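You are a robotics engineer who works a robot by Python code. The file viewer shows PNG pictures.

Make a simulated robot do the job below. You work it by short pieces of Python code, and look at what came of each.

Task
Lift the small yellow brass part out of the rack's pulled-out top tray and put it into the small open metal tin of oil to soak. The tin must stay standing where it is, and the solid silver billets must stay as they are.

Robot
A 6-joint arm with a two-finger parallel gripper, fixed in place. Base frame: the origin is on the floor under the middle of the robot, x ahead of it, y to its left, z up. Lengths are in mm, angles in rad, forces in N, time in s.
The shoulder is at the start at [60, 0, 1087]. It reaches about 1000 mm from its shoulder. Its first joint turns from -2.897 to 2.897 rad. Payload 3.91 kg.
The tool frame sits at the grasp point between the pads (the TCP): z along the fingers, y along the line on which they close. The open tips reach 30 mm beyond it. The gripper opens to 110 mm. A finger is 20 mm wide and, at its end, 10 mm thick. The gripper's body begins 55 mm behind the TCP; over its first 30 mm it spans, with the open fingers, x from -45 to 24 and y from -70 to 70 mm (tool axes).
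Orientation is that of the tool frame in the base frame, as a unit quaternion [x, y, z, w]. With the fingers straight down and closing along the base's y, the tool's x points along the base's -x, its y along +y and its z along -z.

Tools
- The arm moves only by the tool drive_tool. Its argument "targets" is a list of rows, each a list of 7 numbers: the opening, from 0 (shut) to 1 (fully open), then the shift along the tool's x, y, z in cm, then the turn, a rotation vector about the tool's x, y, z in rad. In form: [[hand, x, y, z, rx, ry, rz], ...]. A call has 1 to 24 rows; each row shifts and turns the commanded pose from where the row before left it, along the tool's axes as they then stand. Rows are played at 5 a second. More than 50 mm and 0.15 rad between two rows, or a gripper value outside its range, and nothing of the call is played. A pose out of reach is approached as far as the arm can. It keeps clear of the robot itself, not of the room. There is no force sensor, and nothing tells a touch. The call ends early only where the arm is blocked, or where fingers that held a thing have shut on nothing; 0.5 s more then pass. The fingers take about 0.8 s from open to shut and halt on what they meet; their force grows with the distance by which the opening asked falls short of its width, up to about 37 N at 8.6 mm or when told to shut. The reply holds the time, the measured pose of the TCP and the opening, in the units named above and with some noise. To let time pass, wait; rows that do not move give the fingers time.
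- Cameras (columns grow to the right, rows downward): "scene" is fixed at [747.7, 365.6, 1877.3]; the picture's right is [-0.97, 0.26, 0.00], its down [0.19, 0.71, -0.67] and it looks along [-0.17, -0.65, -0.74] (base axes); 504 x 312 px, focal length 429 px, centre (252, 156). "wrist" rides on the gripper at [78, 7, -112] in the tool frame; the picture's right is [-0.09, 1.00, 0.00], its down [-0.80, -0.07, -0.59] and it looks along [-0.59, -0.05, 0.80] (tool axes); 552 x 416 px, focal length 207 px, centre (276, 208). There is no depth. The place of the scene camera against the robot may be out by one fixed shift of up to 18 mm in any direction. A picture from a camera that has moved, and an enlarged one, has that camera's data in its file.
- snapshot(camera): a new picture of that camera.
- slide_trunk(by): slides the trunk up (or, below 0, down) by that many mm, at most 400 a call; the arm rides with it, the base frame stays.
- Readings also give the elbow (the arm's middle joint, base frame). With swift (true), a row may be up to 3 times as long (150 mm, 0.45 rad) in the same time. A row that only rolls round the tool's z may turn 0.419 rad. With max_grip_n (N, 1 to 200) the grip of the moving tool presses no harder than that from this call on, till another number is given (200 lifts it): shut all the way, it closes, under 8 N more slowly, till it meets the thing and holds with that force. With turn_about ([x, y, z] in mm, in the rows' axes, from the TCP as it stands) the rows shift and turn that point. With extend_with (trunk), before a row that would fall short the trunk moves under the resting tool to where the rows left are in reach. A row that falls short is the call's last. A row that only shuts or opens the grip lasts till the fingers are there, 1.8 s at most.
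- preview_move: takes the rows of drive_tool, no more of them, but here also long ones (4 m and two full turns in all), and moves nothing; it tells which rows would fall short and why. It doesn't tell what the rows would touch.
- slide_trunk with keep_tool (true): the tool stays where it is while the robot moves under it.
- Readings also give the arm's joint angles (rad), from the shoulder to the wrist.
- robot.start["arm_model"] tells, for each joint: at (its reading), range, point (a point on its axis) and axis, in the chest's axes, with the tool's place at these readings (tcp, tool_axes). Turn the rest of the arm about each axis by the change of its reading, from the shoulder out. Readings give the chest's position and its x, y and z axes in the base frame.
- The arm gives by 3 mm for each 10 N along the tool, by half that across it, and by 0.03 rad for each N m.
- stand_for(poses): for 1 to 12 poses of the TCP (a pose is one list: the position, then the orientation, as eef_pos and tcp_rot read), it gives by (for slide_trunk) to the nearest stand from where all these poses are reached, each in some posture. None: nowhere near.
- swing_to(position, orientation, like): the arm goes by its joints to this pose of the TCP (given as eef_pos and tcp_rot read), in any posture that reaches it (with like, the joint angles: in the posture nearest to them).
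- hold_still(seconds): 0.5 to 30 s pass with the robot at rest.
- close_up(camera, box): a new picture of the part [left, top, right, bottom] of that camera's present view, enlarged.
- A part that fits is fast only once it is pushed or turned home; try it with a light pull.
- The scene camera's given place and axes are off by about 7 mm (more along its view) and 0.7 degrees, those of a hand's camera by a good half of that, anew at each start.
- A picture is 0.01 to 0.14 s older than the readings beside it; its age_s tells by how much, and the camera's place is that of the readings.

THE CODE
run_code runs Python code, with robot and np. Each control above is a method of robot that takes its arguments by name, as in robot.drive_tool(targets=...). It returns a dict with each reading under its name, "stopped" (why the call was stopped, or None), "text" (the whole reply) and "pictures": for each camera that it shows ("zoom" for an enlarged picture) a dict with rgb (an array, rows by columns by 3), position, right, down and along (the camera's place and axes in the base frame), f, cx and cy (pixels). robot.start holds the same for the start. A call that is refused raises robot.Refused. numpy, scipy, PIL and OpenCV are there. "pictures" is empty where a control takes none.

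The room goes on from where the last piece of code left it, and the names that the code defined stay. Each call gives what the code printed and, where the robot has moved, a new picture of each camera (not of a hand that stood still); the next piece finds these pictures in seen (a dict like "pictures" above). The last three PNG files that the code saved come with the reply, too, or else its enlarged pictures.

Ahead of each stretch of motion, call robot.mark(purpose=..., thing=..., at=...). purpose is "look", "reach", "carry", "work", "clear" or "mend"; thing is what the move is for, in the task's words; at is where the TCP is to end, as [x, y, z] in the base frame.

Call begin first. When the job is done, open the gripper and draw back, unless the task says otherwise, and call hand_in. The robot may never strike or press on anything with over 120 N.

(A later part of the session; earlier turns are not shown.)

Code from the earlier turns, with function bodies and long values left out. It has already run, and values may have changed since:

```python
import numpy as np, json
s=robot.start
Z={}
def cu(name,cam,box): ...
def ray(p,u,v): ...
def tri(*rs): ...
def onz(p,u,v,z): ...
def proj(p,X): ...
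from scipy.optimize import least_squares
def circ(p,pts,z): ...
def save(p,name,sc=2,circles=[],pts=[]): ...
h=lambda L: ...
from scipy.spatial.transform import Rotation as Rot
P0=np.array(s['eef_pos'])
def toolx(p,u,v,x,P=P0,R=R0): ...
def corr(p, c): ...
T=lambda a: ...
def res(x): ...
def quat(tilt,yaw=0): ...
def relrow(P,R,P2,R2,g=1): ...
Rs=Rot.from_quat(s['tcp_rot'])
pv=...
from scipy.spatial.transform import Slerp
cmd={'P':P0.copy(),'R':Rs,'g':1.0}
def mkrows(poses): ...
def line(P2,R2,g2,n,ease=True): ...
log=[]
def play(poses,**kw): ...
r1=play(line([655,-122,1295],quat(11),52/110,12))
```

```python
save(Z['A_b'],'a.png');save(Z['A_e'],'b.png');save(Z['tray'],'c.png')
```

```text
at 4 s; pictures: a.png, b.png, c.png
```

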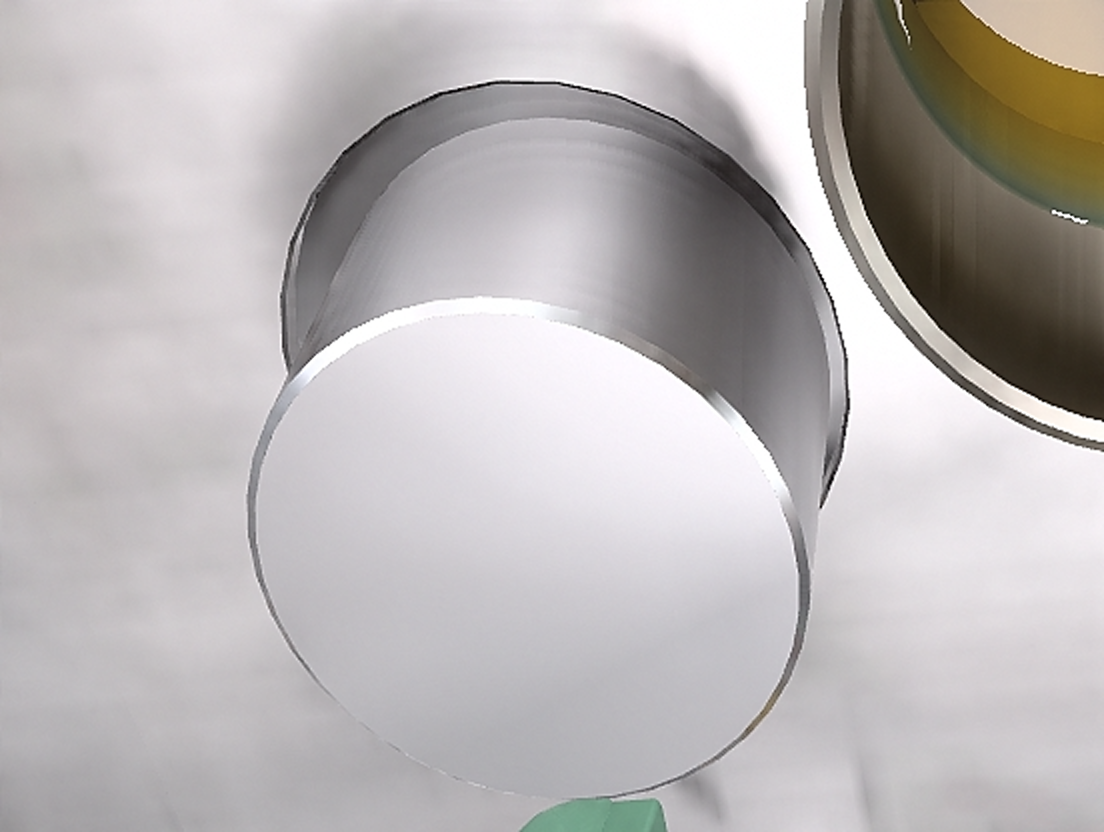

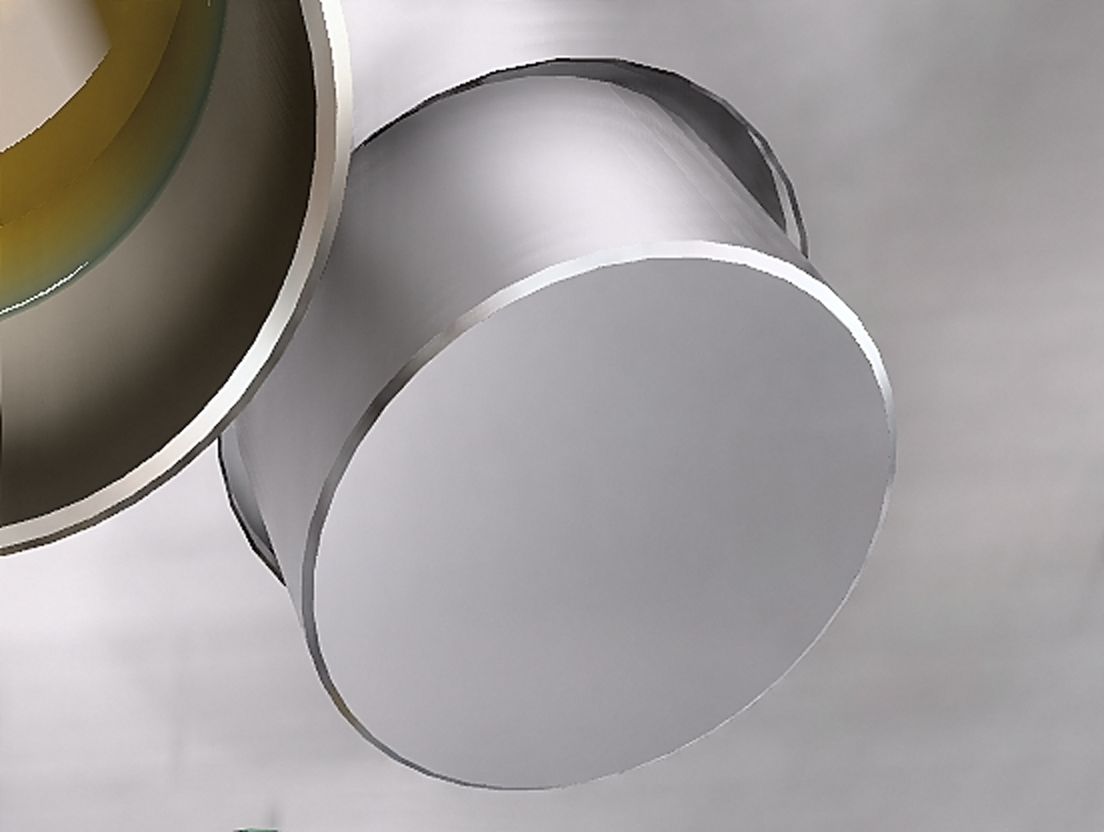

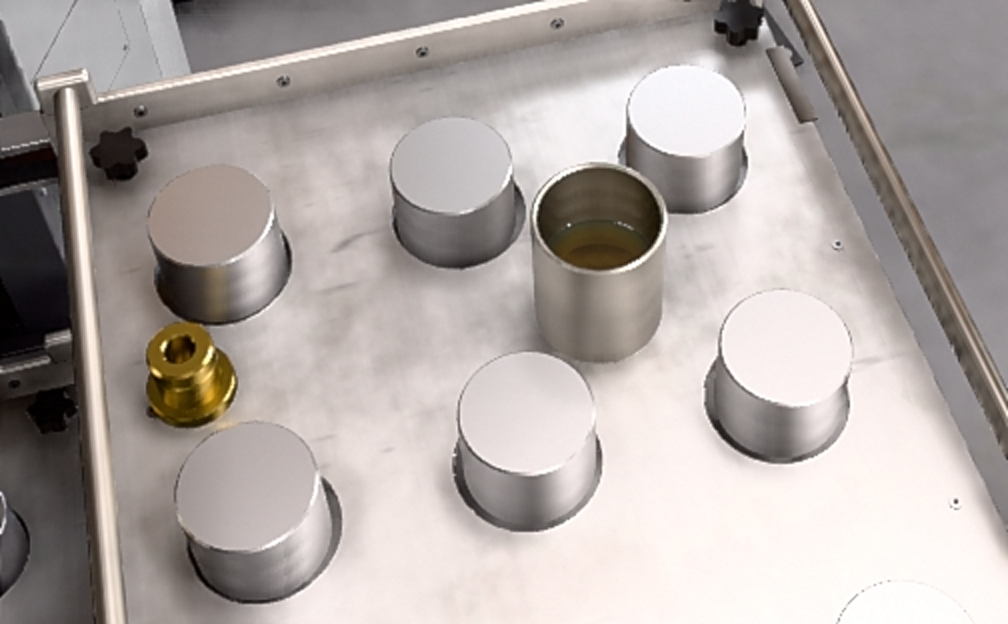

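```python
poses={'0':(P0,Rs,110.0),'A':(np.array(r1['eef_pos']),Rot.from_quat(r1['tcp_rot']),51.8)}
# picture -> (camera, pose)
def who(n):
    cam='s' if np.allclose(Z[n]['position'],[747.7,365.6,1877.3]) else 'w'
    return cam,(n[0] if n[1:2]=='_' else '0')
C=[ # picture, circle, points (2x px)
('A_b','b',[(257,510),(290,405),(370,337),(490,314),(600,333),(700,395),(770,485),(800,590),(775,690),(700,762),(480,785),(360,722),(275,610)]),
('A_e','e',[(315,590),(350,460),(440,350),(560,281),(680,258),(790,283),(865,360),(890,450),(850,590),(750,705),(620,770),(510,787),(400,755),(335,680)]),
('A_sg','b',[(64,520),(110,432),(208,404),(300,435),(342,515),(300,590),(200,620),(100,590)]),
('A_sg','c',[(613,390),(655,310),(745,285),(840,312),(882,390),(845,462),(750,493),(655,465)]),
('tray','a',[(149,228),(218,165),(274,208),(205,265)]),
('tray','d',[(176,497),(255,421),(320,476),(240,549)]),
('tray','e',[(459,415),(527,352),(594,410),(526,471)]),
('tray','f',[(720,345),(783,289),(852,349),(790,403)]),
('w1','c',[(422,492),(445,452),(500,433),(555,450),(585,492),(572,528),(432,528)]),
('w1','f',[(828,482),(850,437),(930,403),(980,415),(999,450),(975,495)]),
('A_f','a',[(270,471),(340,478),(410,513),(447,570),(425,640),(330,681),(230,672)]),
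('A_tin','tin_in',[(284,520),(312,385),(400,262),(560,199),(700,240),(785,345),(813,480),(775,630),(670,742),(540,781),(400,742),(310,630)]),
('tin6','tin_in',[(333,195),(500,333),(668,190),(500,56)]),
('A_tin','tin_base',[(340,160),(420,78),(520,50),(620,78),(690,145)]),
('tin6','tin_base',[(330,475),(360,530),(420,570),(500,585),(580,570),(640,525),(670,465)]),
('A_f','p_top',[(574,608),(598,572),(652,557),(706,570),(731,606),(710,644),(655,660),(598,646)]),
('part6','p_top',[(296,250),(325,330),(420,357),(520,335),(580,280),(602,205),(560,125),(470,96),(380,122),(320,180)]),
('A_f','p_base',[(547,470),(580,428),(645,408),(710,423),(741,462)]),
('part6','p_base',[(345,525),(400,560),(480,576),(560,563),(640,515),(690,450),(708,385)]),
]
F=[('wf1',(178,115),1,1),('wf1',(147,340),-1,1),('wf2',(891,94),1,-1),('wf2',(953,300),-1,-1),
   ('g',(252,286),-1,-1),('g',(321,274),1,-1),('g',(485,560),-1,1),
   ('A_f',(241,185),1,-1),('A_f',(280,378),-1,-1),('A_f',(861,134),1,1),('A_f',(855,338),-1,1),
   ('A_sg',(329,285),-1,-1),('A_sg',(389,490),-1,1)]
prior={}
def addp(n,v,sd): prior[n]=(np.atleast_1d(np.array(v,float)),np.atleast_1d(np.array(sd,float))*np.ones(np.size(v)))
addp('cw',np.zeros(6),[4,4,6,.006,.006,.006]);addp('cs',np.zeros(6),[10,10,13,.01,.01,.01])
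for k in poses: addp('n'+k,np.zeros(6),[.5,.5,.5,.002,.002,.002])
for k,v in dict(a=(819,-188),b=(689,-188),c=(554,-188),d=(819,-26),e=(684,-30),f=(551,-31),tin=(628,-104),p=(843,-112)).items(): addp('xy_'+k,v,100)
addp('zb',1154,100);addp('rb',32,100);addp('zt',1112,100)
addp('tin_in',[1194,31],100);addp('tin_base',35,100);addp('p_top',[1148,17],100);addp('p_base',22.7,100)
addp('fg',[10,0.5,30],[0.4,0.5,0.4])
def unpack(x):
    d={};i=0
    for k,(v,sd) in prior.items(): d[k]=x[i:i+len(v)];i+=len(v)
    return d
def getc(d,c):
    if len(c)==1: return (*d['xy_'+c],d['zb'][0],d['rb'][0])
    xy=d['xy_'+c.split('_')[0]]
    if c.endswith('base'): return (*xy,d['zt'][0],d[c][0])
    return (*xy,*d[c])
# nominal wrist mount in the tool frame
def mount(n,k):
    P,R,_=poses[k];p=Z[n]
    return R.inv().apply(p['position']-P),R.inv()*Rot.from_matrix(np.c_[p['right'],p['down'],p['along']])
ms=[mount('w1','0'),mount('A_f','A')];print([(m[0].round(2),m[1].as_rotvec().round(4)) for m in ms])
mP=np.mean([m[0] for m in ms],0);mR=Rot.concatenate([m[1] for m in ms]).mean()
def tool(d,k):
    P,R,w=poses[k];n=d['n'+k];return P+n[:3],Rot.from_rotvec(n[3:])*R,w
def cam(d,n):
    c,k=who(n)
    if c=='s': return corr(Z[n],d['cs'])
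    P,R,_=tool(d,k);q=dict(Z[n]);q['position']=P+R.apply(mP);q['right'],q['down'],q['along']=(R*mR).as_matrix().T
    return corr(q,d['cw'])
def res(x,verbose=False):
    d=unpack(x);r=[]
    for k,(v,sd) in prior.items(): r+=list((d[k]-v)/sd)
    cams={}
    def gc(n):
        if n not in cams: cams[n]=cam(d,n)
        return cams[n]
    for n,c,pts in C:
        p=gc(n);x_,y_,z_,r_=getc(d,c);uv=np.array(pts)/2
        D=p['along']+np.outer((uv[:,0]-p['cx'])/p['f'],p['right'])+np.outer((uv[:,1]-p['cy'])/p['f'],p['down'])
        X=p['position']+D*((z_-p['position'][2])/D[:,2])[:,None]
        e=np.hypot(X[:,0]-x_,X[:,1]-y_)-r_
        sd=0.15+np.linalg.norm(X[0]-p['position'])/p['f']*0.6
        r+=list(e/sd)
        if verbose: print(n,c,e.round(1))
    for n,uv,sx,sy in F:
        P,R,w=tool(d,who(n)[1]);g=d['fg']
        e=proj(gc(n),P+R.apply([sx*g[0],sy*(w/2+g[1]),g[2]]))-np.array(uv)/2
        r+=list(e/1.7)
        if verbose: print(n,sx,sy,e.round(1))
    return np.array(r)
def solve(verbose=True):
    global D_,SD
    o=least_squares(res,np.concatenate([v for v,_ in prior.values()]),x_scale='jac',loss='soft_l1',f_scale=2)
    D_=unpack(o.x);SD=unpack(np.sqrt(np.diag(np.linalg.inv(o.jac.T@o.jac))))
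    res(o.x,verbose)
    for k in D_: print(k,D_[k].round(3),SD[k].round(3))
np.set_printoptions(suppress=True,linewidth=160)
solve()
```

```text
[(array([  79.94,    8.44, -109.94]), array([-0.4807, -0.5272,  1.5961])), (array([  78.68,    7.42, -111.3 ]), array([-0.4811, -0.5269,  1.5944]))]
A_b b [-0.2 -0.   0.  -0.2  0.2  0.  -0.1  0.2  0.1 -0.3  0.   0.2  0.1]
A_e e [-0.1  0.1  0.2 -0.1 -0.1 -0.1 -0.3  0.1  0.1  0.2 -0.4 -0.1 -0.  -0.2]
A_sg b [ 0.2  1.  -0.1 -0.6  0.7  0.8 -0.9 -0.2]
A_sg c [ 0.2  0.1 -0.1  1.2  0.4 -0.   0.1  0.9]
tray a [ 0.7 -0.1  0.6  0.3]
tray d [ 1.2  0.   1.2 -0.1]
tray e [ 0.6 -0.1  0.3 -0.4]
tray f [0.8 0.5 0.5 0.1]
w1 c [-0.6  0.2  0.1 -1.5 -0.2 -0.4 -0.6]
w1 f [-0.5 -0.9 -0.4  0.4 -0.  -2.3]
A_f a [-0.4  0.1  0.1 -0.1 -0.1 -0.2  0. ]
A_tin tin_in [-0.  -0.2  0.4  0.7  0.5 -0.  -0.3 -0.   0.1  0.   0.2 -0.2]
tin6 tin_in [-0.2 -0.5 -0.6 -0.1]
A_tin tin_base [-0.4 -0.1 -0.1 -0.2 -0.1]
tin6 tin_base [ 0.3  0.6  0.  -0.4  0.1  0.1  0.2]
A_f p_top [ 0.2  0.4 -0.1 -0.6 -0.3  0.6  0.2 -0.2]
part6 p_top [ 0.   0.6 -0.4  0.1  0.2  0.  -0.2 -0.  -0.1 -0.3]
A_f p_base [-0.  -0.   0.2  0.3  0. ]
part6 p_base [ 0.3 -0.2 -0.3 -0.1 -0.1 -0.   0.1]
wf1 1 1 [0.3 1.3]
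wf1 -1 1 [-0.2 -0. ]
wf2 1 -1 [-1.4 -0.9]
wf2 -1 -1 [ 1.1 -0.4]
g -1 -1 [-0.6 -0.1]
g 1 -1 [ 0.1 -0.2]
g -1 1 [ 0.7 -0.1]
A_f 1 -1 [ 0.1 -0.5]
A_f -1 -1 [0.3 0.3]
A_f 1 1 [-0.1  0.2]
A_f -1 1 [ 0.7 -1.1]
A_sg -1 -1 [-2.5  1.2]
A_sg -1 1 [-1.  -3.7]
cw [-2.41   5.904  4.512  0.008  0.002 -0.   ] [0.401 0.462 0.648 0.002 0.002 0.002]
cs [-24.023  -0.469  -1.726  -0.01    0.011   0.01 ] [2.874 2.573 2.269 0.003 0.003 0.002]
n0 [ 0.038 -0.03   0.081  0.    -0.001 -0.   ] [0.488 0.476 0.462 0.002 0.002 0.002]
nA [-0.077  0.039 -0.083 -0.001  0.002  0.001] [0.489 0.476 0.463 0.002 0.002 0.002]
xy_a [ 824.612 -188.042] [1.234 0.847]
xy_b [ 694.13  -186.254] [0.805 0.668]
xy_c [ 558.068 -187.316] [0.631 0.622]
xy_d [827.407 -27.754] [1.389 1.01 ]
xy_e [691.288 -29.195] [0.837 0.679]
xy_f [556.712 -29.091] [0.761 0.705]
xy_tin [ 632.786 -105.184] [0.657 0.519]
xy_p [ 851.501 -114.547] [1.291 0.839]
zb [1152.39] [1.164]
rb [32.471] [0.12]
zt [1103.468] [1.418]
tin_in [1188.079   31.926] [1.028 0.157]
tin_base [34.911] [0.222]
p_top [1142.714   17.008] [1.291 0.109]
p_base [22.777] [0.236]
fg [ 9.785  0.679 30.005] [0.111 0.175 0.399]
at 4 s; pictures: none, as the robot has not moved
```

```python
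print(r1['pictures'].keys())
for p in list(r1['pictures'].values())+[seen['wrist']]: print(p['position'],p['along'],p['right'])
am=s['arm_model']
def fk(r):
    q=np.array(r['joint angles'])-am['at'];P=np.array(am['tcp']);R=Rot.from_matrix(np.array(am['tool_axes']).T)
    for i in range(6,-1,-1):
        a=np.array(am['axis'][i]);
        if np.linalg.norm(a)<.5: continue
        Q=Rot.from_rotvec(a/np.linalg.norm(a)*q[i]);P=Q.apply(P-am['point'][i])+am['point'][i];R=Q*R
    Cx=Rot.from_matrix(np.array(r['chest axes']).T)
    return Cx.apply(P)+r['chest position'],(Cx*R).as_quat().round(4)
print(fk(s),fk(r1))
for t in (15,16,17,18,19,20):
  for tip in ([851.5,-114.5,1132.],[851.5,-114.5,1155.],[840,-114,1175.]):
    R=quat(t);P=np.array(tip)-R.apply([0,0,30])
    W=P-R.apply([0,0,205])-[61,0,1088];reach=np.sqrt(W@W-65**2)
    pv=robot.preview_move(targets=[relrow(cmd['P'],cmd['R'],P,R,.47)])
    print(t,tip,round(reach,1),pv['text'].replace('\n',' ')[:110])
```

```text
dict_keys([])
[ 556.  -114.6 1390.8] [ 0.7322 -0.0552 -0.6788] [0.0869 0.9961 0.0128]
(array([ 304.65298935, -189.78211686, 1423.50311301]), array([-0.0008,  1.    , -0.002 ,  0.001 ])) (array([ 656.06270647, -121.69986764, 1297.5398644 ]), array([-0.0005,  0.9954, -0.0015,  0.0953]))
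15 [851.5, -114.5, 1132.0] 784.1 every row is in reach
15 [851.5, -114.5, 1155.0] 792.3 every row is in reach
15 [840, -114, 1175.0] 789.4 every row is in reach
16 [851.5, -114.5, 1132.0] 780.0 every row is in reach
16 [851.5, -114.5, 1155.0] 788.3 every row is in reach
16 [840, -114, 1175.0] 785.4 every row is in reach
17 [851.5, -114.5, 1132.0] 775.9 every row is in reach
17 [851.5, -114.5, 1155.0] 784.2 every row is in reach
17 [840, -114, 1175.0] 781.3 every row is in reach
18 [851.5, -114.5, 1132.0] 771.9 every row is in reach
18 [851.5, -114.5, 1155.0] 780.1 every row is in reach
18 [840, -114, 1175.0] 777.3 every row is in reach
19 [851.5, -114.5, 1132.0] 767.8 every row is in reach
19 [851.5, -114.5, 1155.0] 776.1 every row is in reach
19 [840, -114, 1175.0] 773.2 every row is in reach
20 [851.5, -114.5, 1132.0] 763.7 every row is in reach
20 [851.5, -114.5, 1155.0] 772.0 every row is in reach
20 [840, -114, 1175.0] 769.2 every row is in reach
at 4 s; pictures: scene, wrist
```

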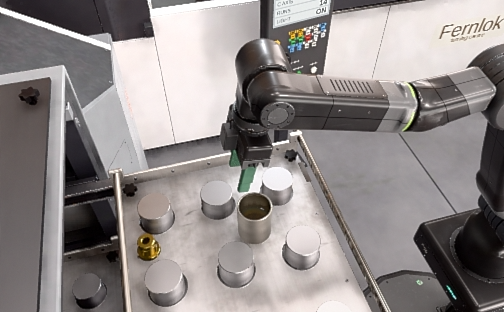

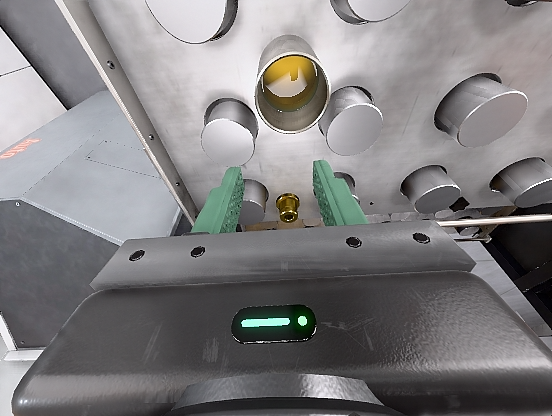

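```python
RG=quat(17)
def tcp(tip,R): return np.array(tip,float)-R.apply([0,0,30])
robot.mark(purpose='reach',thing='small yellow brass part',at=[float(v) for v in tcp([851.5,-114.5,1132],RG).round()])
r2=play(line(tcp([841.5,-114.5,1165],RG),RG,52/110,9))
poses['B']=(np.array(r2['eef_pos']),Rot.from_quat(r2['tcp_rot']),51.8)
cu('B_f','wrist',[212,105,352,215])
cu('B_sg','scene',[95,175,215,275])
save(Z['B_f'],'a.png');save(Z['B_sg'],'b.png')
print(mount('B_f','B')[0],fk(r2))
```

```text
time_s: 5.9
eef_pos: [831.1, -113.4, 1194.3]
tcp_rot: [0.001, 0.989, 0.0, 0.147]
gripper_width: 51.6
joint angles: [0.068, 1.087, 0.0, 0.175, 0.021, 1.583, -0.065]
elbow: [418.1, -23.6, 1328.3]
joints allow a turn about the tool's z of: [2.967, -2.793]
trunk travel left (down, up): [-502.0, 38.0]
chest position: [2.4, 0.6, 1086.3]
chest axes: [[1.0, 0.0, -0.002], [0.0, 1.0, 0.0003], [0.002, -0.0003, 1.0]]
stopped None err [-1.6  1.1  0.6] [ 0.0003  0.0016 -0.002 ]
B_f (416, 552, 3) 783.3 253.3 389.5
B_sg (312, 504, 3) 1337.3 554.6 -59.3
[  78.84692972    6.61117601 -111.65712707] (array([ 832.6327384 , -112.3557641 , 1193.41697936]), array([-0.0002,  0.9891,  0.0005,  0.147 ]))
at 6 s; pictures: scene, wrist, a.png, b.png
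```

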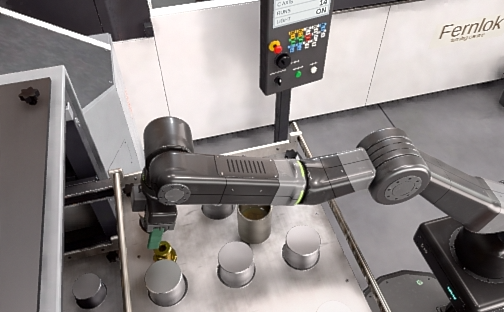

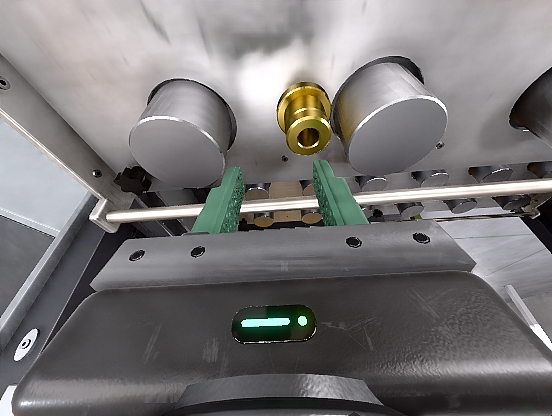

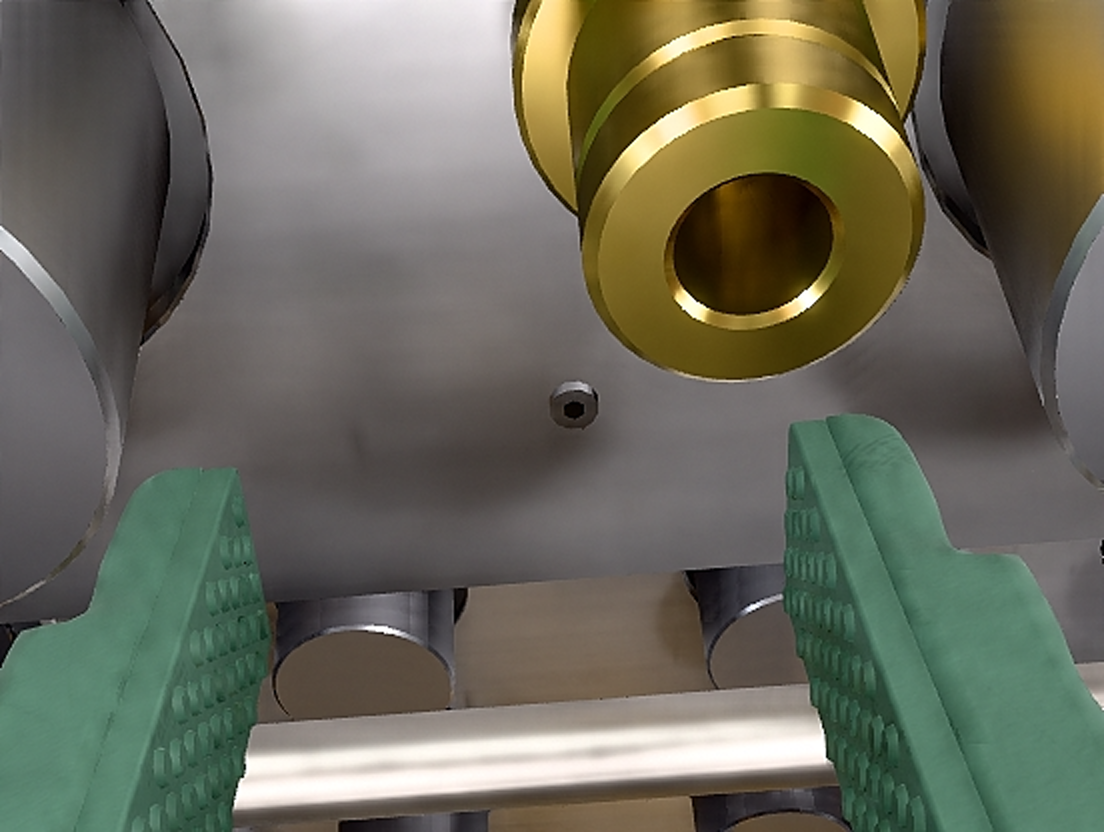

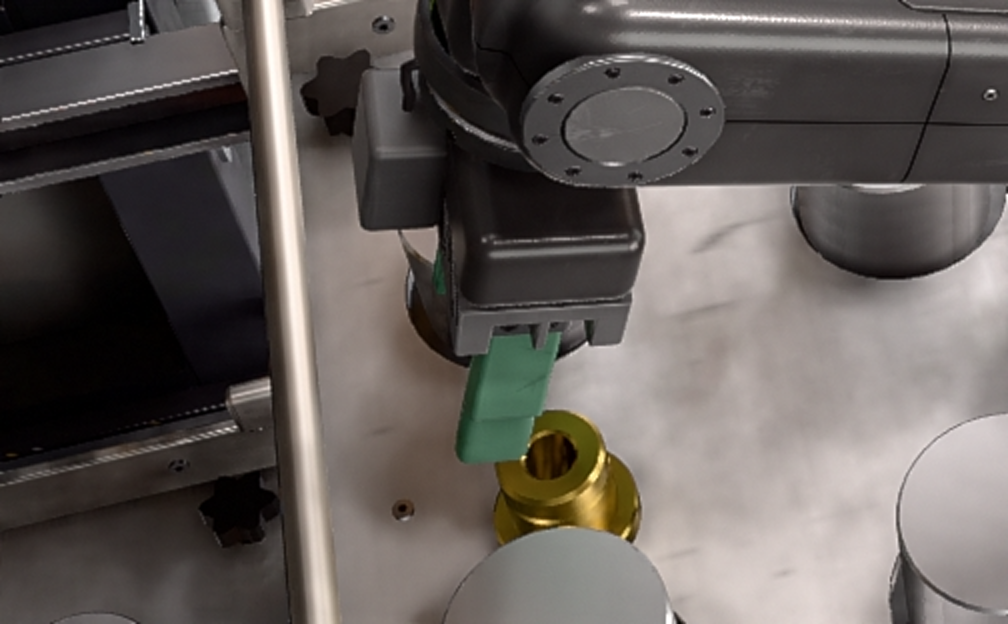

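```python
cu('B_p','wrist',[250,72,370,162])
cu('B_d','wrist',[315,50,475,180])
cu('B_a','wrist',[105,70,265,195])
cu('B_sp','scene',[135,222,205,270])
save(Z['B_p'],'a.png');save(Z['B_d'],'b.png');save(Z['B_a'],'c.png')
```

```text
B_p (416, 552, 3) 952.8 119.6 626.6
B_d (416, 552, 3) 662.8 -104.8 505.6
B_a (416, 552, 3) 689.3 578.8 459.3
B_sp (312, 504, 3) 2785.9 785.0 -429.0
at 6 s; pictures: a.png, b.png, c.png
```

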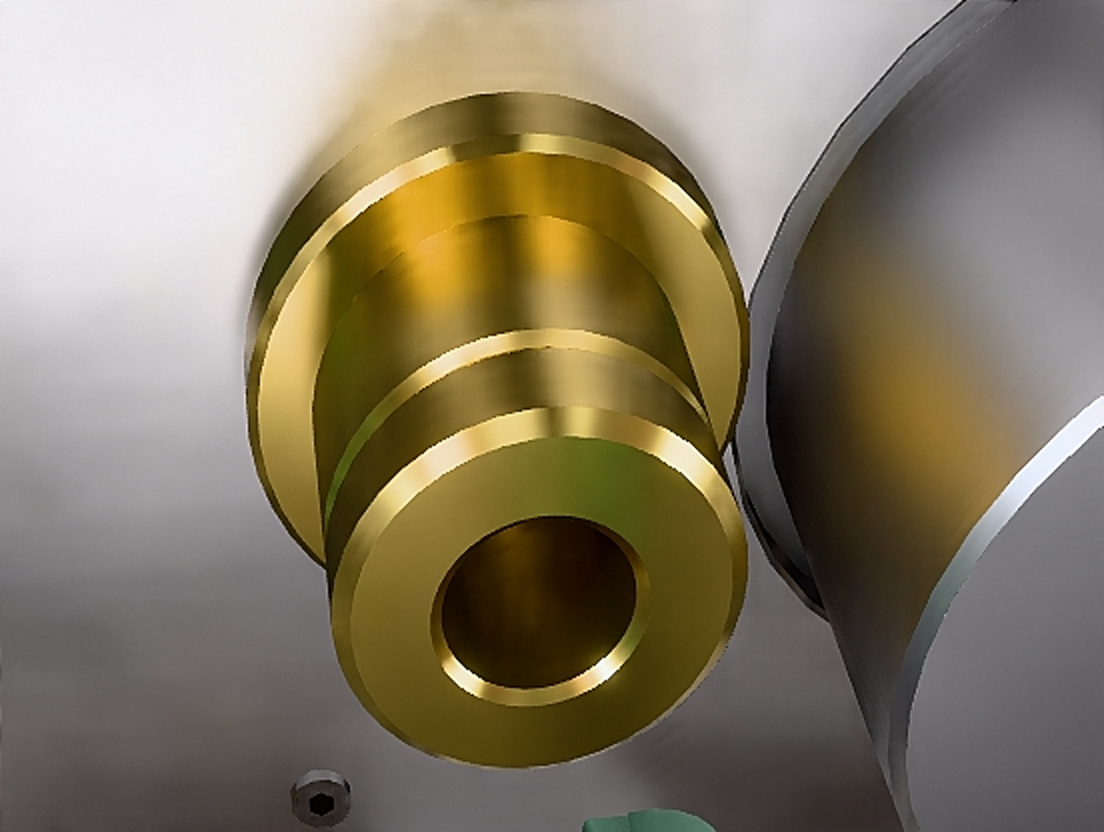

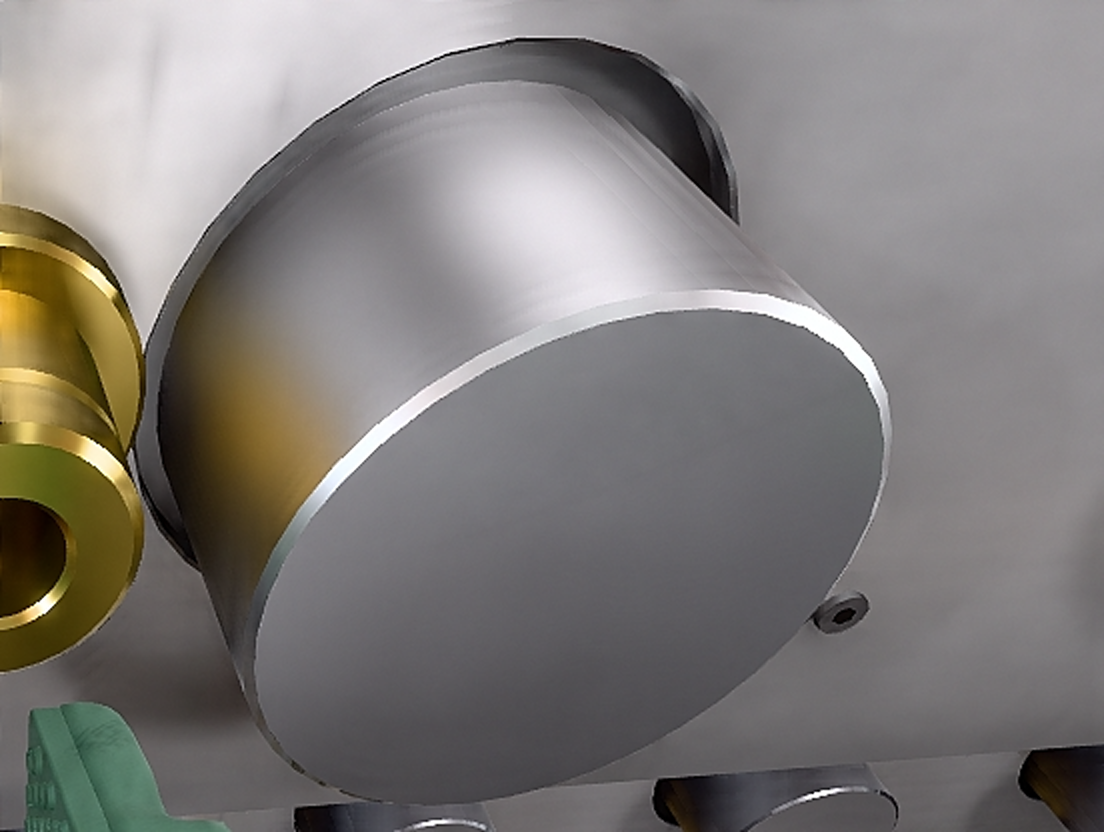

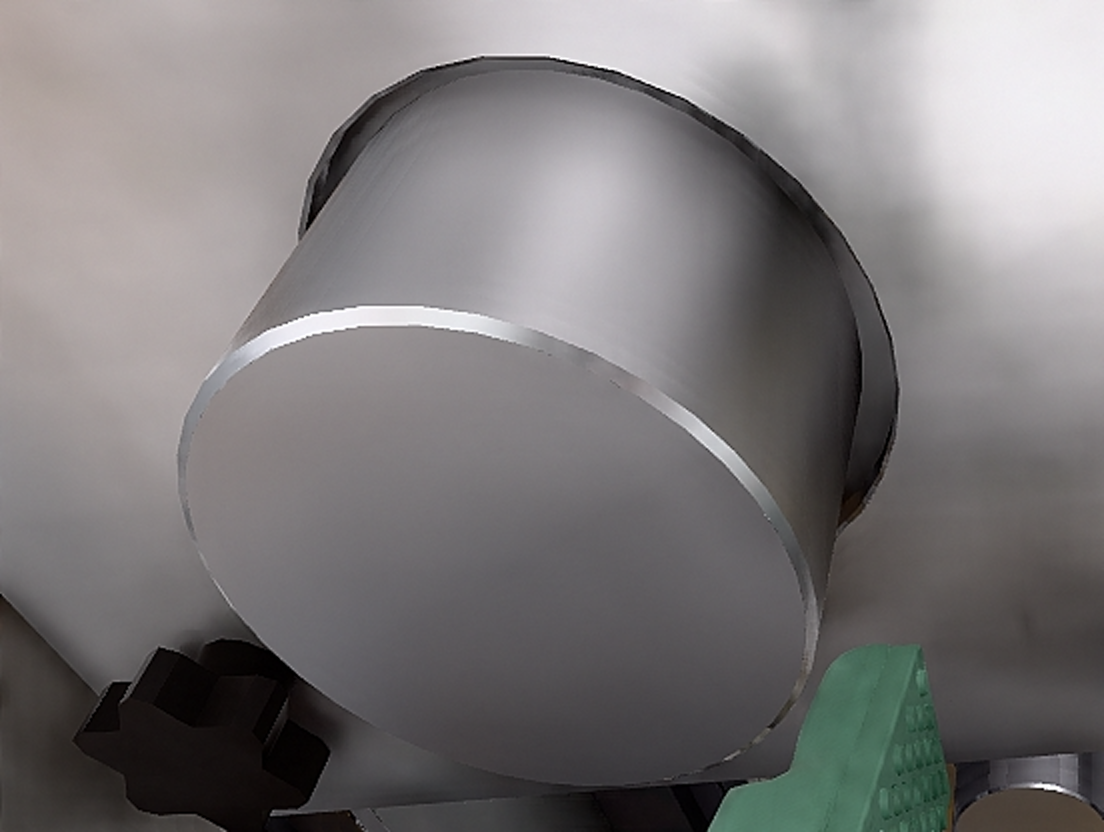

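```python
addp('nB',np.zeros(6),[.7,.7,.7,.002,.002,.002])
for k in ('0','A'): addp('n'+k,np.zeros(6),[.7,.7,.7,.002,.002,.002])
addp('xy_q',[828,-94],100);addp('q_face',[1143.5,15.5],100);addp('q_base',22.7,100);addp('q_col',[1142,17],100)
C+=[('B_p','q_face',[(351,620),(385,525),(460,462),(570,436),(670,466),(722,525),(735,590),(700,678),(620,742),(520,766),(430,750),(370,695)]),
('B_p','q_col',[(332,610),(365,512),(450,438),(570,406),(670,432),(730,495),(748,570)]),
('B_p','q_base',[(255,290),(310,188),(400,120),(515,92),(620,118),(700,190)]),
('B_d','d',[(256,665),(290,555),(370,455),(490,368),(600,324),(715,309),(820,338),(882,440),(850,555),(740,680),(580,775),(430,803),(310,772)]),
('B_a','a',[(187,470),(215,392),(290,343),(400,326),(540,350),(670,415),(765,515),(808,640),(760,735),(610,785),(420,750),(260,640),(200,555)]),
]
ms=[mount('w1','0'),mount('A_f','A'),mount('B_f','B')]
mP=np.mean([m[0] for m in ms],0);mR=Rot.concatenate([m[1] for m in ms]).mean()
# average both noisy readings of each pose
for k,n in (('0','w1'),('A','A_f'),('B','B_f')):
    P,R,w=poses[k];p=Z[n];Rc=Rot.from_matrix(np.c_[p['right'],p['down'],p['along']])*mR.inv()
    poses[k]=((P+p['position']-Rc.apply(mP))/2,Rot.concatenate([R,Rc]).mean(),w);print(k,poses[k][0].round(1))
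res0=res
def res(x,verbose=False):
    d=unpack(x)
    return np.r_[res0(x,verbose),(d['q_base']-d['p_base'])/.1,(d['q_face'][0]-d['p_top'][0]-1)/.5,((d['q_face'][0]-d['q_col'][0])-(d['q_col'][1]-d['q_face'][1]))/.1]
solve()
save(cam(D_,'B_sp'),'a.png',circles=[getc(D_,c) for c in ('q_face','q_base','d')])
cu('B_st','scene',[130,170,340,310])
save(cam(D_,'B_st'),'b.png',circles=[getc(D_,c) for c in ('q_face','tin_in','tin_base','d','e','f')])
```

```text
0 [ 303.6 -190.6 1421.7]
A [ 654.3 -122.5 1296.4]
B [ 831.2 -113.7 1194.7]
A_b b [-0.2 -0.   0.  -0.2  0.2  0.  -0.1  0.2  0.1 -0.3  0.   0.1  0. ]
A_e e [-0.   0.2  0.2 -0.1 -0.1 -0.1 -0.3  0.1  0.2  0.2 -0.3 -0.   0.  -0.2]
A_sg b [ 0.3  1.  -0.1 -0.6  0.6  0.8 -0.9 -0.2]
A_sg c [ 0.3  0.2 -0.1  1.2  0.4 -0.   0.1  0.9]
tray a [0.6 0.  0.8 0.2]
tray d [ 1.1  0.3  1.4 -0.3]
tray e [ 0.6 -0.2  0.3 -0.4]
tray f [0.7 0.5 0.6 0. ]
w1 c [-0.6  0.2  0.2 -1.4 -0.2 -0.3 -0.7]
w1 f [-0.5 -1.  -0.5  0.3 -0.  -2.1]
A_f a [-0.3  0.2  0.2 -0.1 -0.1 -0.1  0. ]
A_tin tin_in [ 0.  -0.1  0.4  0.7  0.6 -0.  -0.3 -0.1  0.1  0.   0.1 -0.2]
tin6 tin_in [-0.3 -0.6 -0.5 -0. ]
A_tin tin_base [-0.6 -0.1 -0.2 -0.2 -0.1]
tin6 tin_base [ 0.3  0.6  0.1 -0.2  0.2  0.1  0.2]
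A_f p_top [ 0.2  0.4 -0.1 -0.6 -0.3  0.6  0.2 -0.2]
part6 p_top [-0.   0.6 -0.4  0.2  0.3  0.1 -0.2 -0.  -0.1 -0.3]
A_f p_base [-0.1 -0.1  0.1  0.2  0.1]
part6 p_base [ 0.3 -0.2 -0.3 -0.1 -0.1 -0.   0. ]
B_p q_face [-0.1  0.1  0.1 -0.1 -0.2 -0.1  0.2  0.2  0.1 -0.2  0.1 -0.1]
B_p q_col [-0.   0.1 -0.   0.1 -0.  -0.1  0. ]
B_p q_base [-0.   0.1  0.1  0.1 -0.   0.1]
B_d d [-0.1 -0.2 -0.1  0.1  0.  -0.1 -0.2 -0.  -0.1 -0.3  0.1 -0.2 -0.1]
B_a a [-0.1  0.1 -0.1 -0.1  0.   0.2 -0.2  0.2  0.  -0.2  0.2 -0.   0.2]
wf1 1 1 [-0.  1.]
wf1 -1 1 [-0.6 -0.4]
wf2 1 -1 [-1.4 -0.5]
wf2 -1 -1 [1.3 0. ]
g -1 -1 [-0.4  0.1]
g 1 -1 [0.2 0.1]
g -1 1 [0.4 0. ]
A_f 1 -1 [ 0.1 -0.3]
A_f -1 -1 [0.3 0.5]
A_f 1 1 [0.3 0.1]
A_f -1 1 [ 1.  -1.3]
A_sg -1 -1 [-2.3  0.6]
A_sg -1 1 [-0.7 -4.2]
cw [-2.458  5.227  4.25   0.006  0.004  0.001] [0.345 0.435 0.646 0.002 0.002 0.002]
cs [-23.904   0.259  -4.635  -0.01    0.01    0.01 ] [2.768 2.491 1.967 0.003 0.003 0.002]
n0 [ 0.054 -0.262  0.373 -0.    -0.001 -0.   ] [0.658 0.658 0.623 0.002 0.002 0.002]
nA [ 0.55   0.561 -0.104 -0.002  0.003  0.001] [0.544 0.517 0.505 0.002 0.002 0.002]
xy_a [ 826.328 -187.567] [0.908 0.655]
xy_b [ 695.275 -185.792] [0.688 0.58 ]
xy_c [ 558.915 -186.809] [0.629 0.623]
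xy_d [829.119 -26.626] [0.945 0.684]
xy_e [692.43  -28.305] [0.751 0.596]
xy_f [557.674 -28.117] [0.766 0.701]
xy_tin [ 633.817 -104.594] [0.622 0.524]
xy_p [ 853.134 -113.785] [1.035 0.663]
zb [1152.323] [0.934]
rb [32.555] [0.101]
zt [1103.406] [1.172]
tin_in [1187.775   32.051] [0.905 0.145]
tin_base [35.074] [0.207]
p_top [1142.898   17.061] [1.07  0.103]
p_base [22.814] [0.201]
fg [ 9.819  0.767 29.979] [0.111 0.176 0.399]
nB [-0.725 -0.258 -0.269  0.002 -0.001 -0.   ] [0.685 0.592 0.538 0.002 0.002 0.002]
xy_q [823.879 -88.576] [0.949 0.596]
q_face [1144.517   15.552] [1.061 0.103]
q_base [22.849] [0.213]
q_col [1143.093   16.971] [1.067 0.115]
B_st (312, 504, 3) 955.2 289.9 -31.2
at 6 s; pictures: a.png, b.png
```

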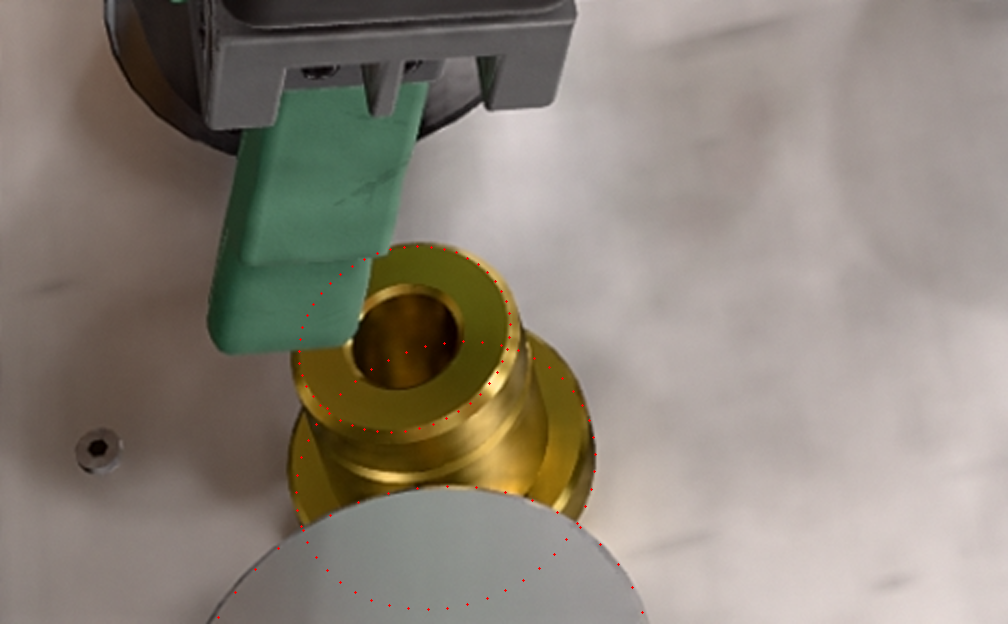

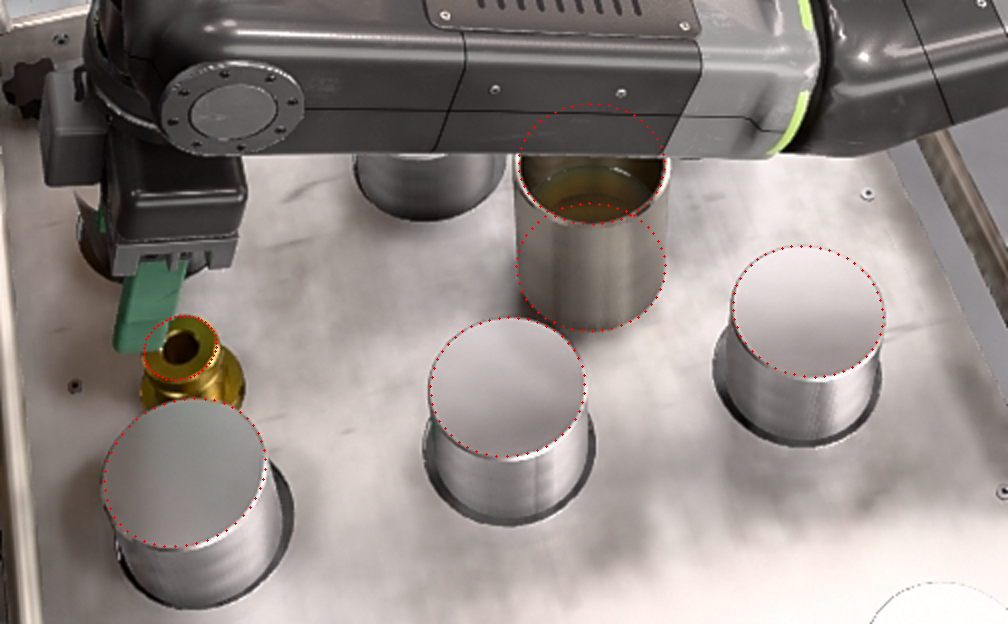

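```python
def fkq(qq,chest=np.array([2,0,1087.])):
    q=np.array(qq)-am['at'];P=np.array(am['tcp']);R=Rot.from_matrix(np.array(am['tool_axes']).T)
    for i in range(6,-1,-1):
        a=np.array(am['axis'][i])
        if np.linalg.norm(a)<.5: continue
        Q=Rot.from_rotvec(a/np.linalg.norm(a)*q[i]);P=Q.apply(P-am['point'][i])+am['point'][i];R=Q*R
    return P+chest,R
def ik(P,R,q0):
    def f(q):
        p,r=fkq(q);return np.r_[p-P,300*(r*R.inv()).as_rotvec(),q[2]]
    lo=-np.ones(7)*4;lo[3]=-0.2
    o=least_squares(f,q0,bounds=(lo,4));return o.x.round(3),round(np.linalg.norm(o.fun),1)
for yaw in (50,52,55,-60,-65):
  for t in (15,17,19,21):
    R=quat(t,yaw);g=np.array([823.9,-88.6,1134])
    print(yaw,t,[ik(tcp(tp,R),R,r2['joint angles'])[0][3] for tp in (g,g-R.apply([0,0,25]),g+[-8,-8,28])],ik(tcp(g,R),R,r2['joint angles']))
# part profile
pc=cam(D_,'B_p');q=D_['xy_q']
def prof(uv,r):
    o,d=ray(pc,uv[0]/2,uv[1]/2);a=d[:2]@d[:2];b=2*(o[:2]-q)@d[:2];c=(o[:2]-q)@(o[:2]-q)-r*r
    return round((o+d*(-b-np.sqrt(b*b-4*a*c))/2/a)[2],1)
print([prof(uv,17) for uv in [(565,406),(555,347),(550,328),(525,214)]],prof((520,133),22.8))
# finger profile with the calibrated camera
P_,R_,w_=tool(D_,'0')
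for uv in h([(180,118),(270,107),(320,130),(380,195),(435,262),(490,272),(540,280),(620,355),(690,435),(780,510),(945,685)]): print(toolx(cam(D_,'wf1'),*uv,9.3,P_,R_.as_matrix())-[0,55,0])
```

```text
50 15 [np.float64(0.116), np.float64(0.035), np.float64(0.057)] (array([ 0.099,  1.142,  0.   ,  0.116,  0.218,  1.73 , -0.92 ]), np.float64(0.0))
50 17 [np.float64(0.166), np.float64(0.101), np.float64(0.114)] (array([ 0.109,  1.118,  0.   ,  0.166,  0.247,  1.686, -0.931]), np.float64(0.0))
50 19 [np.float64(0.21), np.float64(0.157), np.float64(0.163)] (array([ 0.118,  1.097, -0.   ,  0.21 ,  0.277,  1.645, -0.944]), np.float64(0.0))
50 21 [np.float64(0.249), np.float64(0.206), np.float64(0.206)] (array([ 0.128,  1.079, -0.   ,  0.249,  0.307,  1.608, -0.957]), np.float64(0.0))
52 15 [np.float64(0.093), np.float64(0.003), np.float64(0.031)] (array([ 0.101,  1.153, -0.   ,  0.093,  0.225,  1.749, -0.952]), np.float64(0.0))
52 17 [np.float64(0.143), np.float64(0.072), np.float64(0.088)] (array([ 0.11 ,  1.129, -0.   ,  0.143,  0.254,  1.706, -0.963]), np.float64(0.0))
52 19 [np.float64(0.186), np.float64(0.129), np.float64(0.137)] (array([ 0.12 ,  1.108,  0.   ,  0.186,  0.284,  1.667, -0.975]), np.float64(0.0))
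52 21 [np.float64(0.225), np.float64(0.177), np.float64(0.18)] (array([ 0.13 ,  1.09 , -0.   ,  0.225,  0.315,  1.63 , -0.988]), np.float64(0.0))
55 15 [np.float64(0.055), np.float64(-0.052), np.float64(-0.014)] (array([ 0.103,  1.171, -0.   ,  0.055,  0.234,  1.78 , -0.999]), np.float64(0.0))
55 17 [np.float64(0.105), np.float64(0.023), np.float64(0.046)] (array([ 0.113,  1.147,  0.   ,  0.105,  0.264,  1.739, -1.009]), np.float64(0.0))
55 19 [np.float64(0.149), np.float64(0.081), np.float64(0.096)] (array([ 0.123,  1.126,  0.   ,  0.149,  0.295,  1.701, -1.02 ]), np.float64(0.0))
55 21 [np.float64(0.187), np.float64(0.131), np.float64(0.139)] (array([ 0.134,  1.108,  0.   ,  0.187,  0.326,  1.666, -1.033]), np.float64(0.0))
-60 15 [np.float64(0.182), np.float64(0.102), np.float64(0.137)] (array([-0.037,  1.148,  0.   ,  0.182, -0.232,  1.684,  1.043]), np.float64(0.0))
-60 17 [np.float64(0.243), np.float64(0.181), np.float64(0.205)] (array([-0.046,  1.124,  0.   ,  0.243, -0.263,  1.633,  1.058]), np.float64(0.0))
-60 19 [np.float64(0.297), np.float64(0.248), np.float64(0.265)] (array([-0.055,  1.103, -0.   ,  0.297, -0.294,  1.586,  1.074]), np.float64(0.0))
-60 21 [np.float64(0.348), np.float64(0.307), np.float64(0.319)] (array([-0.063,  1.084, -0.   ,  0.348, -0.327,  1.542,  1.092]), np.float64(0.0))
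-65 15 [np.float64(0.122), np.float64(0.013), np.float64(0.07)] (array([-0.04 ,  1.178, -0.   ,  0.122, -0.244,  1.733,  1.122]), np.float64(0.0))
-65 17 [np.float64(0.184), np.float64(0.103), np.float64(0.141)] (array([-0.049,  1.154,  0.   ,  0.184, -0.276,  1.684,  1.136]), np.float64(0.0))
-65 19 [np.float64(0.239), np.float64(0.174), np.float64(0.203)] (array([-0.058,  1.133, -0.   ,  0.239, -0.308,  1.64 ,  1.151]), np.float64(0.0))
-65 21 [np.float64(0.289), np.float64(0.235), np.float64(0.257)] (array([-0.067,  1.115, -0.   ,  0.289, -0.341,  1.599,  1.168]), np.float64(0.0))
[np.float64(1143.0), np.float64(1134.4), np.float64(1131.5), np.float64(1112.4)] 1110.9
[ 9.3  1.3 30.9]
[ 9.3  8.4 31.6]
[ 9.3 10.5 26.7]
[ 9.3 10.5 15.1]
[ 9.3 10.1  4.6]
[ 9.3 12.8  2.7]
[ 9.3 15.4  1.1]
[ 9.3 15.6 -8.8]
[  9.3  15.1 -18. ]
[  9.3  15.9 -25.7]
[  9.3  15.4 -40.6]
at 6 s; pictures: none, as the robot has not moved
```

```python
RG=quat(17,50);G=np.array([823.9,-88.6,1134.0])
robot.mark(purpose='reach',thing='small yellow brass part',at=[float(v) for v in tcp(G,RG).round()])
L=line(tcp(G-RG.apply([0,0,26]),RG)+[1,0,-0.7],RG,52/110,8)
print(robot.preview_move(targets=mkrows(L))['text'],max(np.linalg.norm(r[4:]) for r in mkrows(L)))
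r3=play(L)
def addpose(k,r,n,w):
    p=Z[n];Rc=Rot.from_matrix(np.c_[p['right'],p['down'],p['along']])*mR.inv()
    poses[k]=((np.array(r['eef_pos'])+p['position']-Rc.apply(mP))/2,Rot.concatenate([Rot.from_quat(r['tcp_rot']),Rc]).mean(),w)
    addp('n'+k,np.zeros(6),[.7,.7,.7,.002,.002,.002]);D_['n'+k]=np.zeros(6);print(k,poses[k][0].round(1),cmd['P'].round(1))
cu('C_p','wrist',[205,85,360,200])
addpose('C',r3,'C_p',51.8)
save(cam(D_,'C_p'),'a.png',circles=[getc(D_,c) for c in ('q_face','q_base','d')])
```

```text
every row is in reach 0.14231932865383462
time_s: 8.0
eef_pos: [815.2, -100.8, 1185.0]
tcp_rot: [-0.42, 0.896, 0.061, 0.13]
gripper_width: 51.6
joint angles: [0.115, 1.126, 0.0, 0.079, 0.246, 1.766, -0.923]
elbow: [423.3, -40.7, 1316.5]
joints allow a turn about the tool's z of: [3.84, -2.094]
trunk travel left (down, up): [-502.0, 38.0]
chest position: [2.6, 0.5, 1086.3]
chest axes: [[1.0, 0.0, -0.0022], [0.0, 1.0, 0.0004], [0.0022, -0.0004, 1.0]]
stopped None err [ 0.8  0.3 -1.9] [-0.0064  0.0055  0.004 ]
C_p (416, 552, 3) 737.6 252.9 441.3
C [ 815.2 -101.1 1185.6] [ 814.4 -101.1 1186.9]
at 8 s; pictures: scene, wrist, a.png
```

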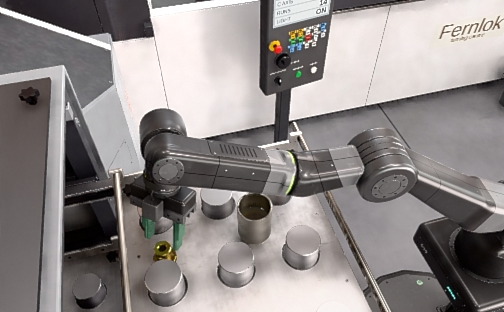

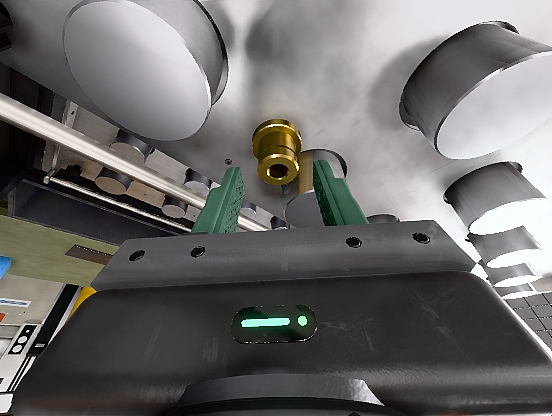

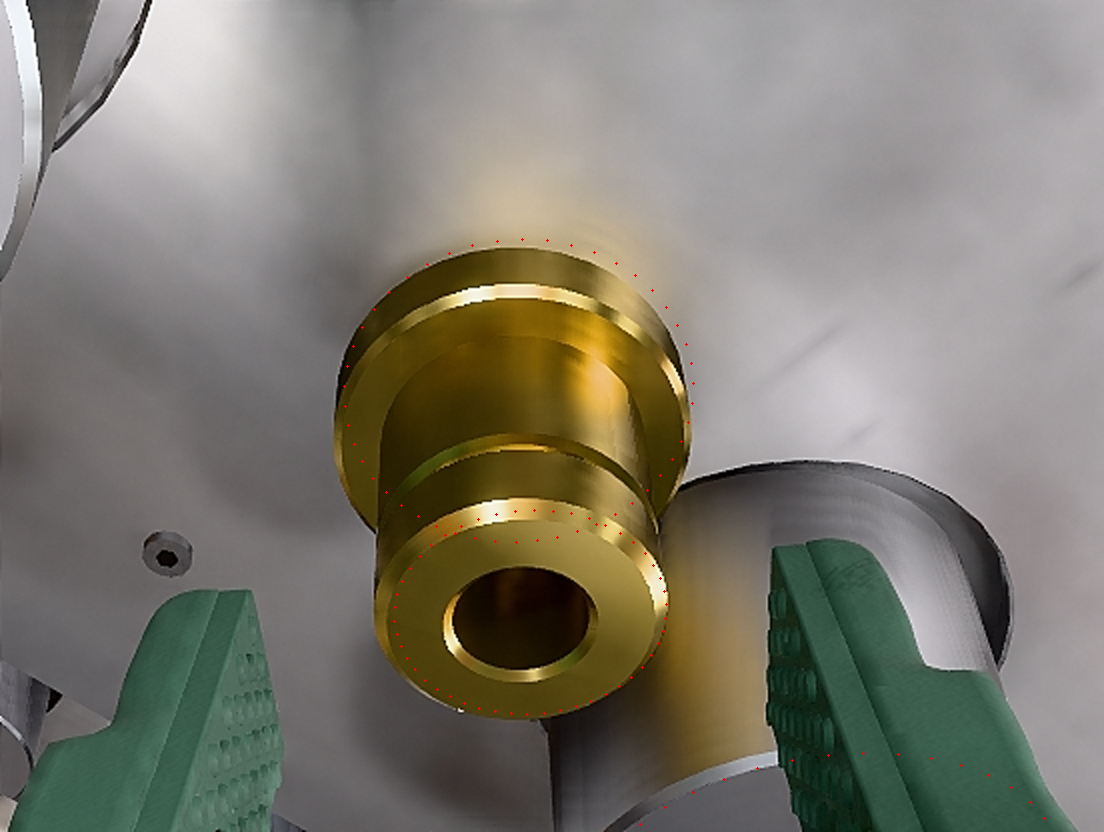

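```python
C+=[('C_p','q_face',[(391,620),(415,562),(460,532),(520,520),(590,535),(640,575),(655,620),(630,680),(580,708),(520,719),(450,704),(405,668)]),
('C_p','q_base',[(345,355),(385,295),(440,260),(510,247),(580,260),(640,298),(675,350)]),
('B_sp','q_face',[(298,345),(385,430),(470,405),(512,325),(480,262),(410,241)])]
solve(False)
P_,R_,_=tool(D_,'C');print('part top in tool',R_.inv().apply(np.r_[D_['xy_q'],D_['q_face'][0]]-P_), 'grasp pt',R_.inv().apply(np.r_[D_['xy_q'],D_['q_face'][0]-10.5]-P_))
cu('C_a','wrist',[50,0,240,148]);cu('C_e','wrist',[392,15,552,170])
save(cam(D_,'C_a'),'a.png',circles=[getc(D_,c) for c in ('a',)]);save(cam(D_,'C_e'),'b.png',circles=[getc(D_,c) for c in ('e',)])
```

```text
cw [-2.529  5.196  4.077  0.005  0.005  0.001] [0.328 0.429 0.6   0.002 0.002 0.002]
cs [-24.598   0.582  -5.877  -0.01    0.01    0.01 ] [2.713 2.361 1.766 0.003 0.003 0.001]
n0 [ 0.007 -0.26   0.361 -0.    -0.001 -0.   ] [0.659 0.658 0.615 0.002 0.002 0.002]
nA [ 0.974  0.676 -0.162 -0.002  0.003  0.001] [0.513 0.49  0.479 0.002 0.002 0.002]
xy_a [ 827.072 -187.581] [0.741 0.532]
xy_b [ 695.829 -185.703] [0.584 0.502]
xy_c [ 559.293 -186.69 ] [0.587 0.595]
xy_d [829.847 -26.359] [0.748 0.615]
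xy_e [693.002 -27.969] [0.623 0.547]
xy_f [558.093 -27.767] [0.725 0.672]
xy_tin [ 634.3   -104.402] [0.535 0.488]
xy_p [ 853.922 -113.544] [0.822 0.539]
zb [1152.029] [0.824]
rb [32.614] [0.093]
zt [1103.01] [1.017]
tin_in [1187.447   32.114] [0.841 0.142]
tin_base [35.139] [0.201]
p_top [1142.665   17.084] [0.933 0.1  ]
p_base [22.784] [0.176]
fg [ 9.835  0.811 29.992] [0.11  0.168 0.397]
nB [-0.05  -0.174 -0.437  0.002 -0.    -0.   ] [0.537 0.492 0.47  0.002 0.002 0.002]
xy_q [824.429 -88.489] [0.712 0.502]
q_face [1144.512   15.507] [0.858 0.077]
q_base [22.802] [0.175]
q_col [1143.038   16.976] [0.869 0.107]
nC [-1.044 -0.175  0.222  0.001  0.     0.   ] [0.565 0.529 0.519 0.002 0.002 0.002]
part top in tool [-3.94682239  0.31484945 44.26631119] grasp pt [-0.94954798  0.31149465 54.32942874]
C_a (416, 552, 3) 582.2 644.2 584.6
C_e (416, 552, 3) 555.9 -188.7 518.0
at 8 s; pictures: a.png, b.png
```

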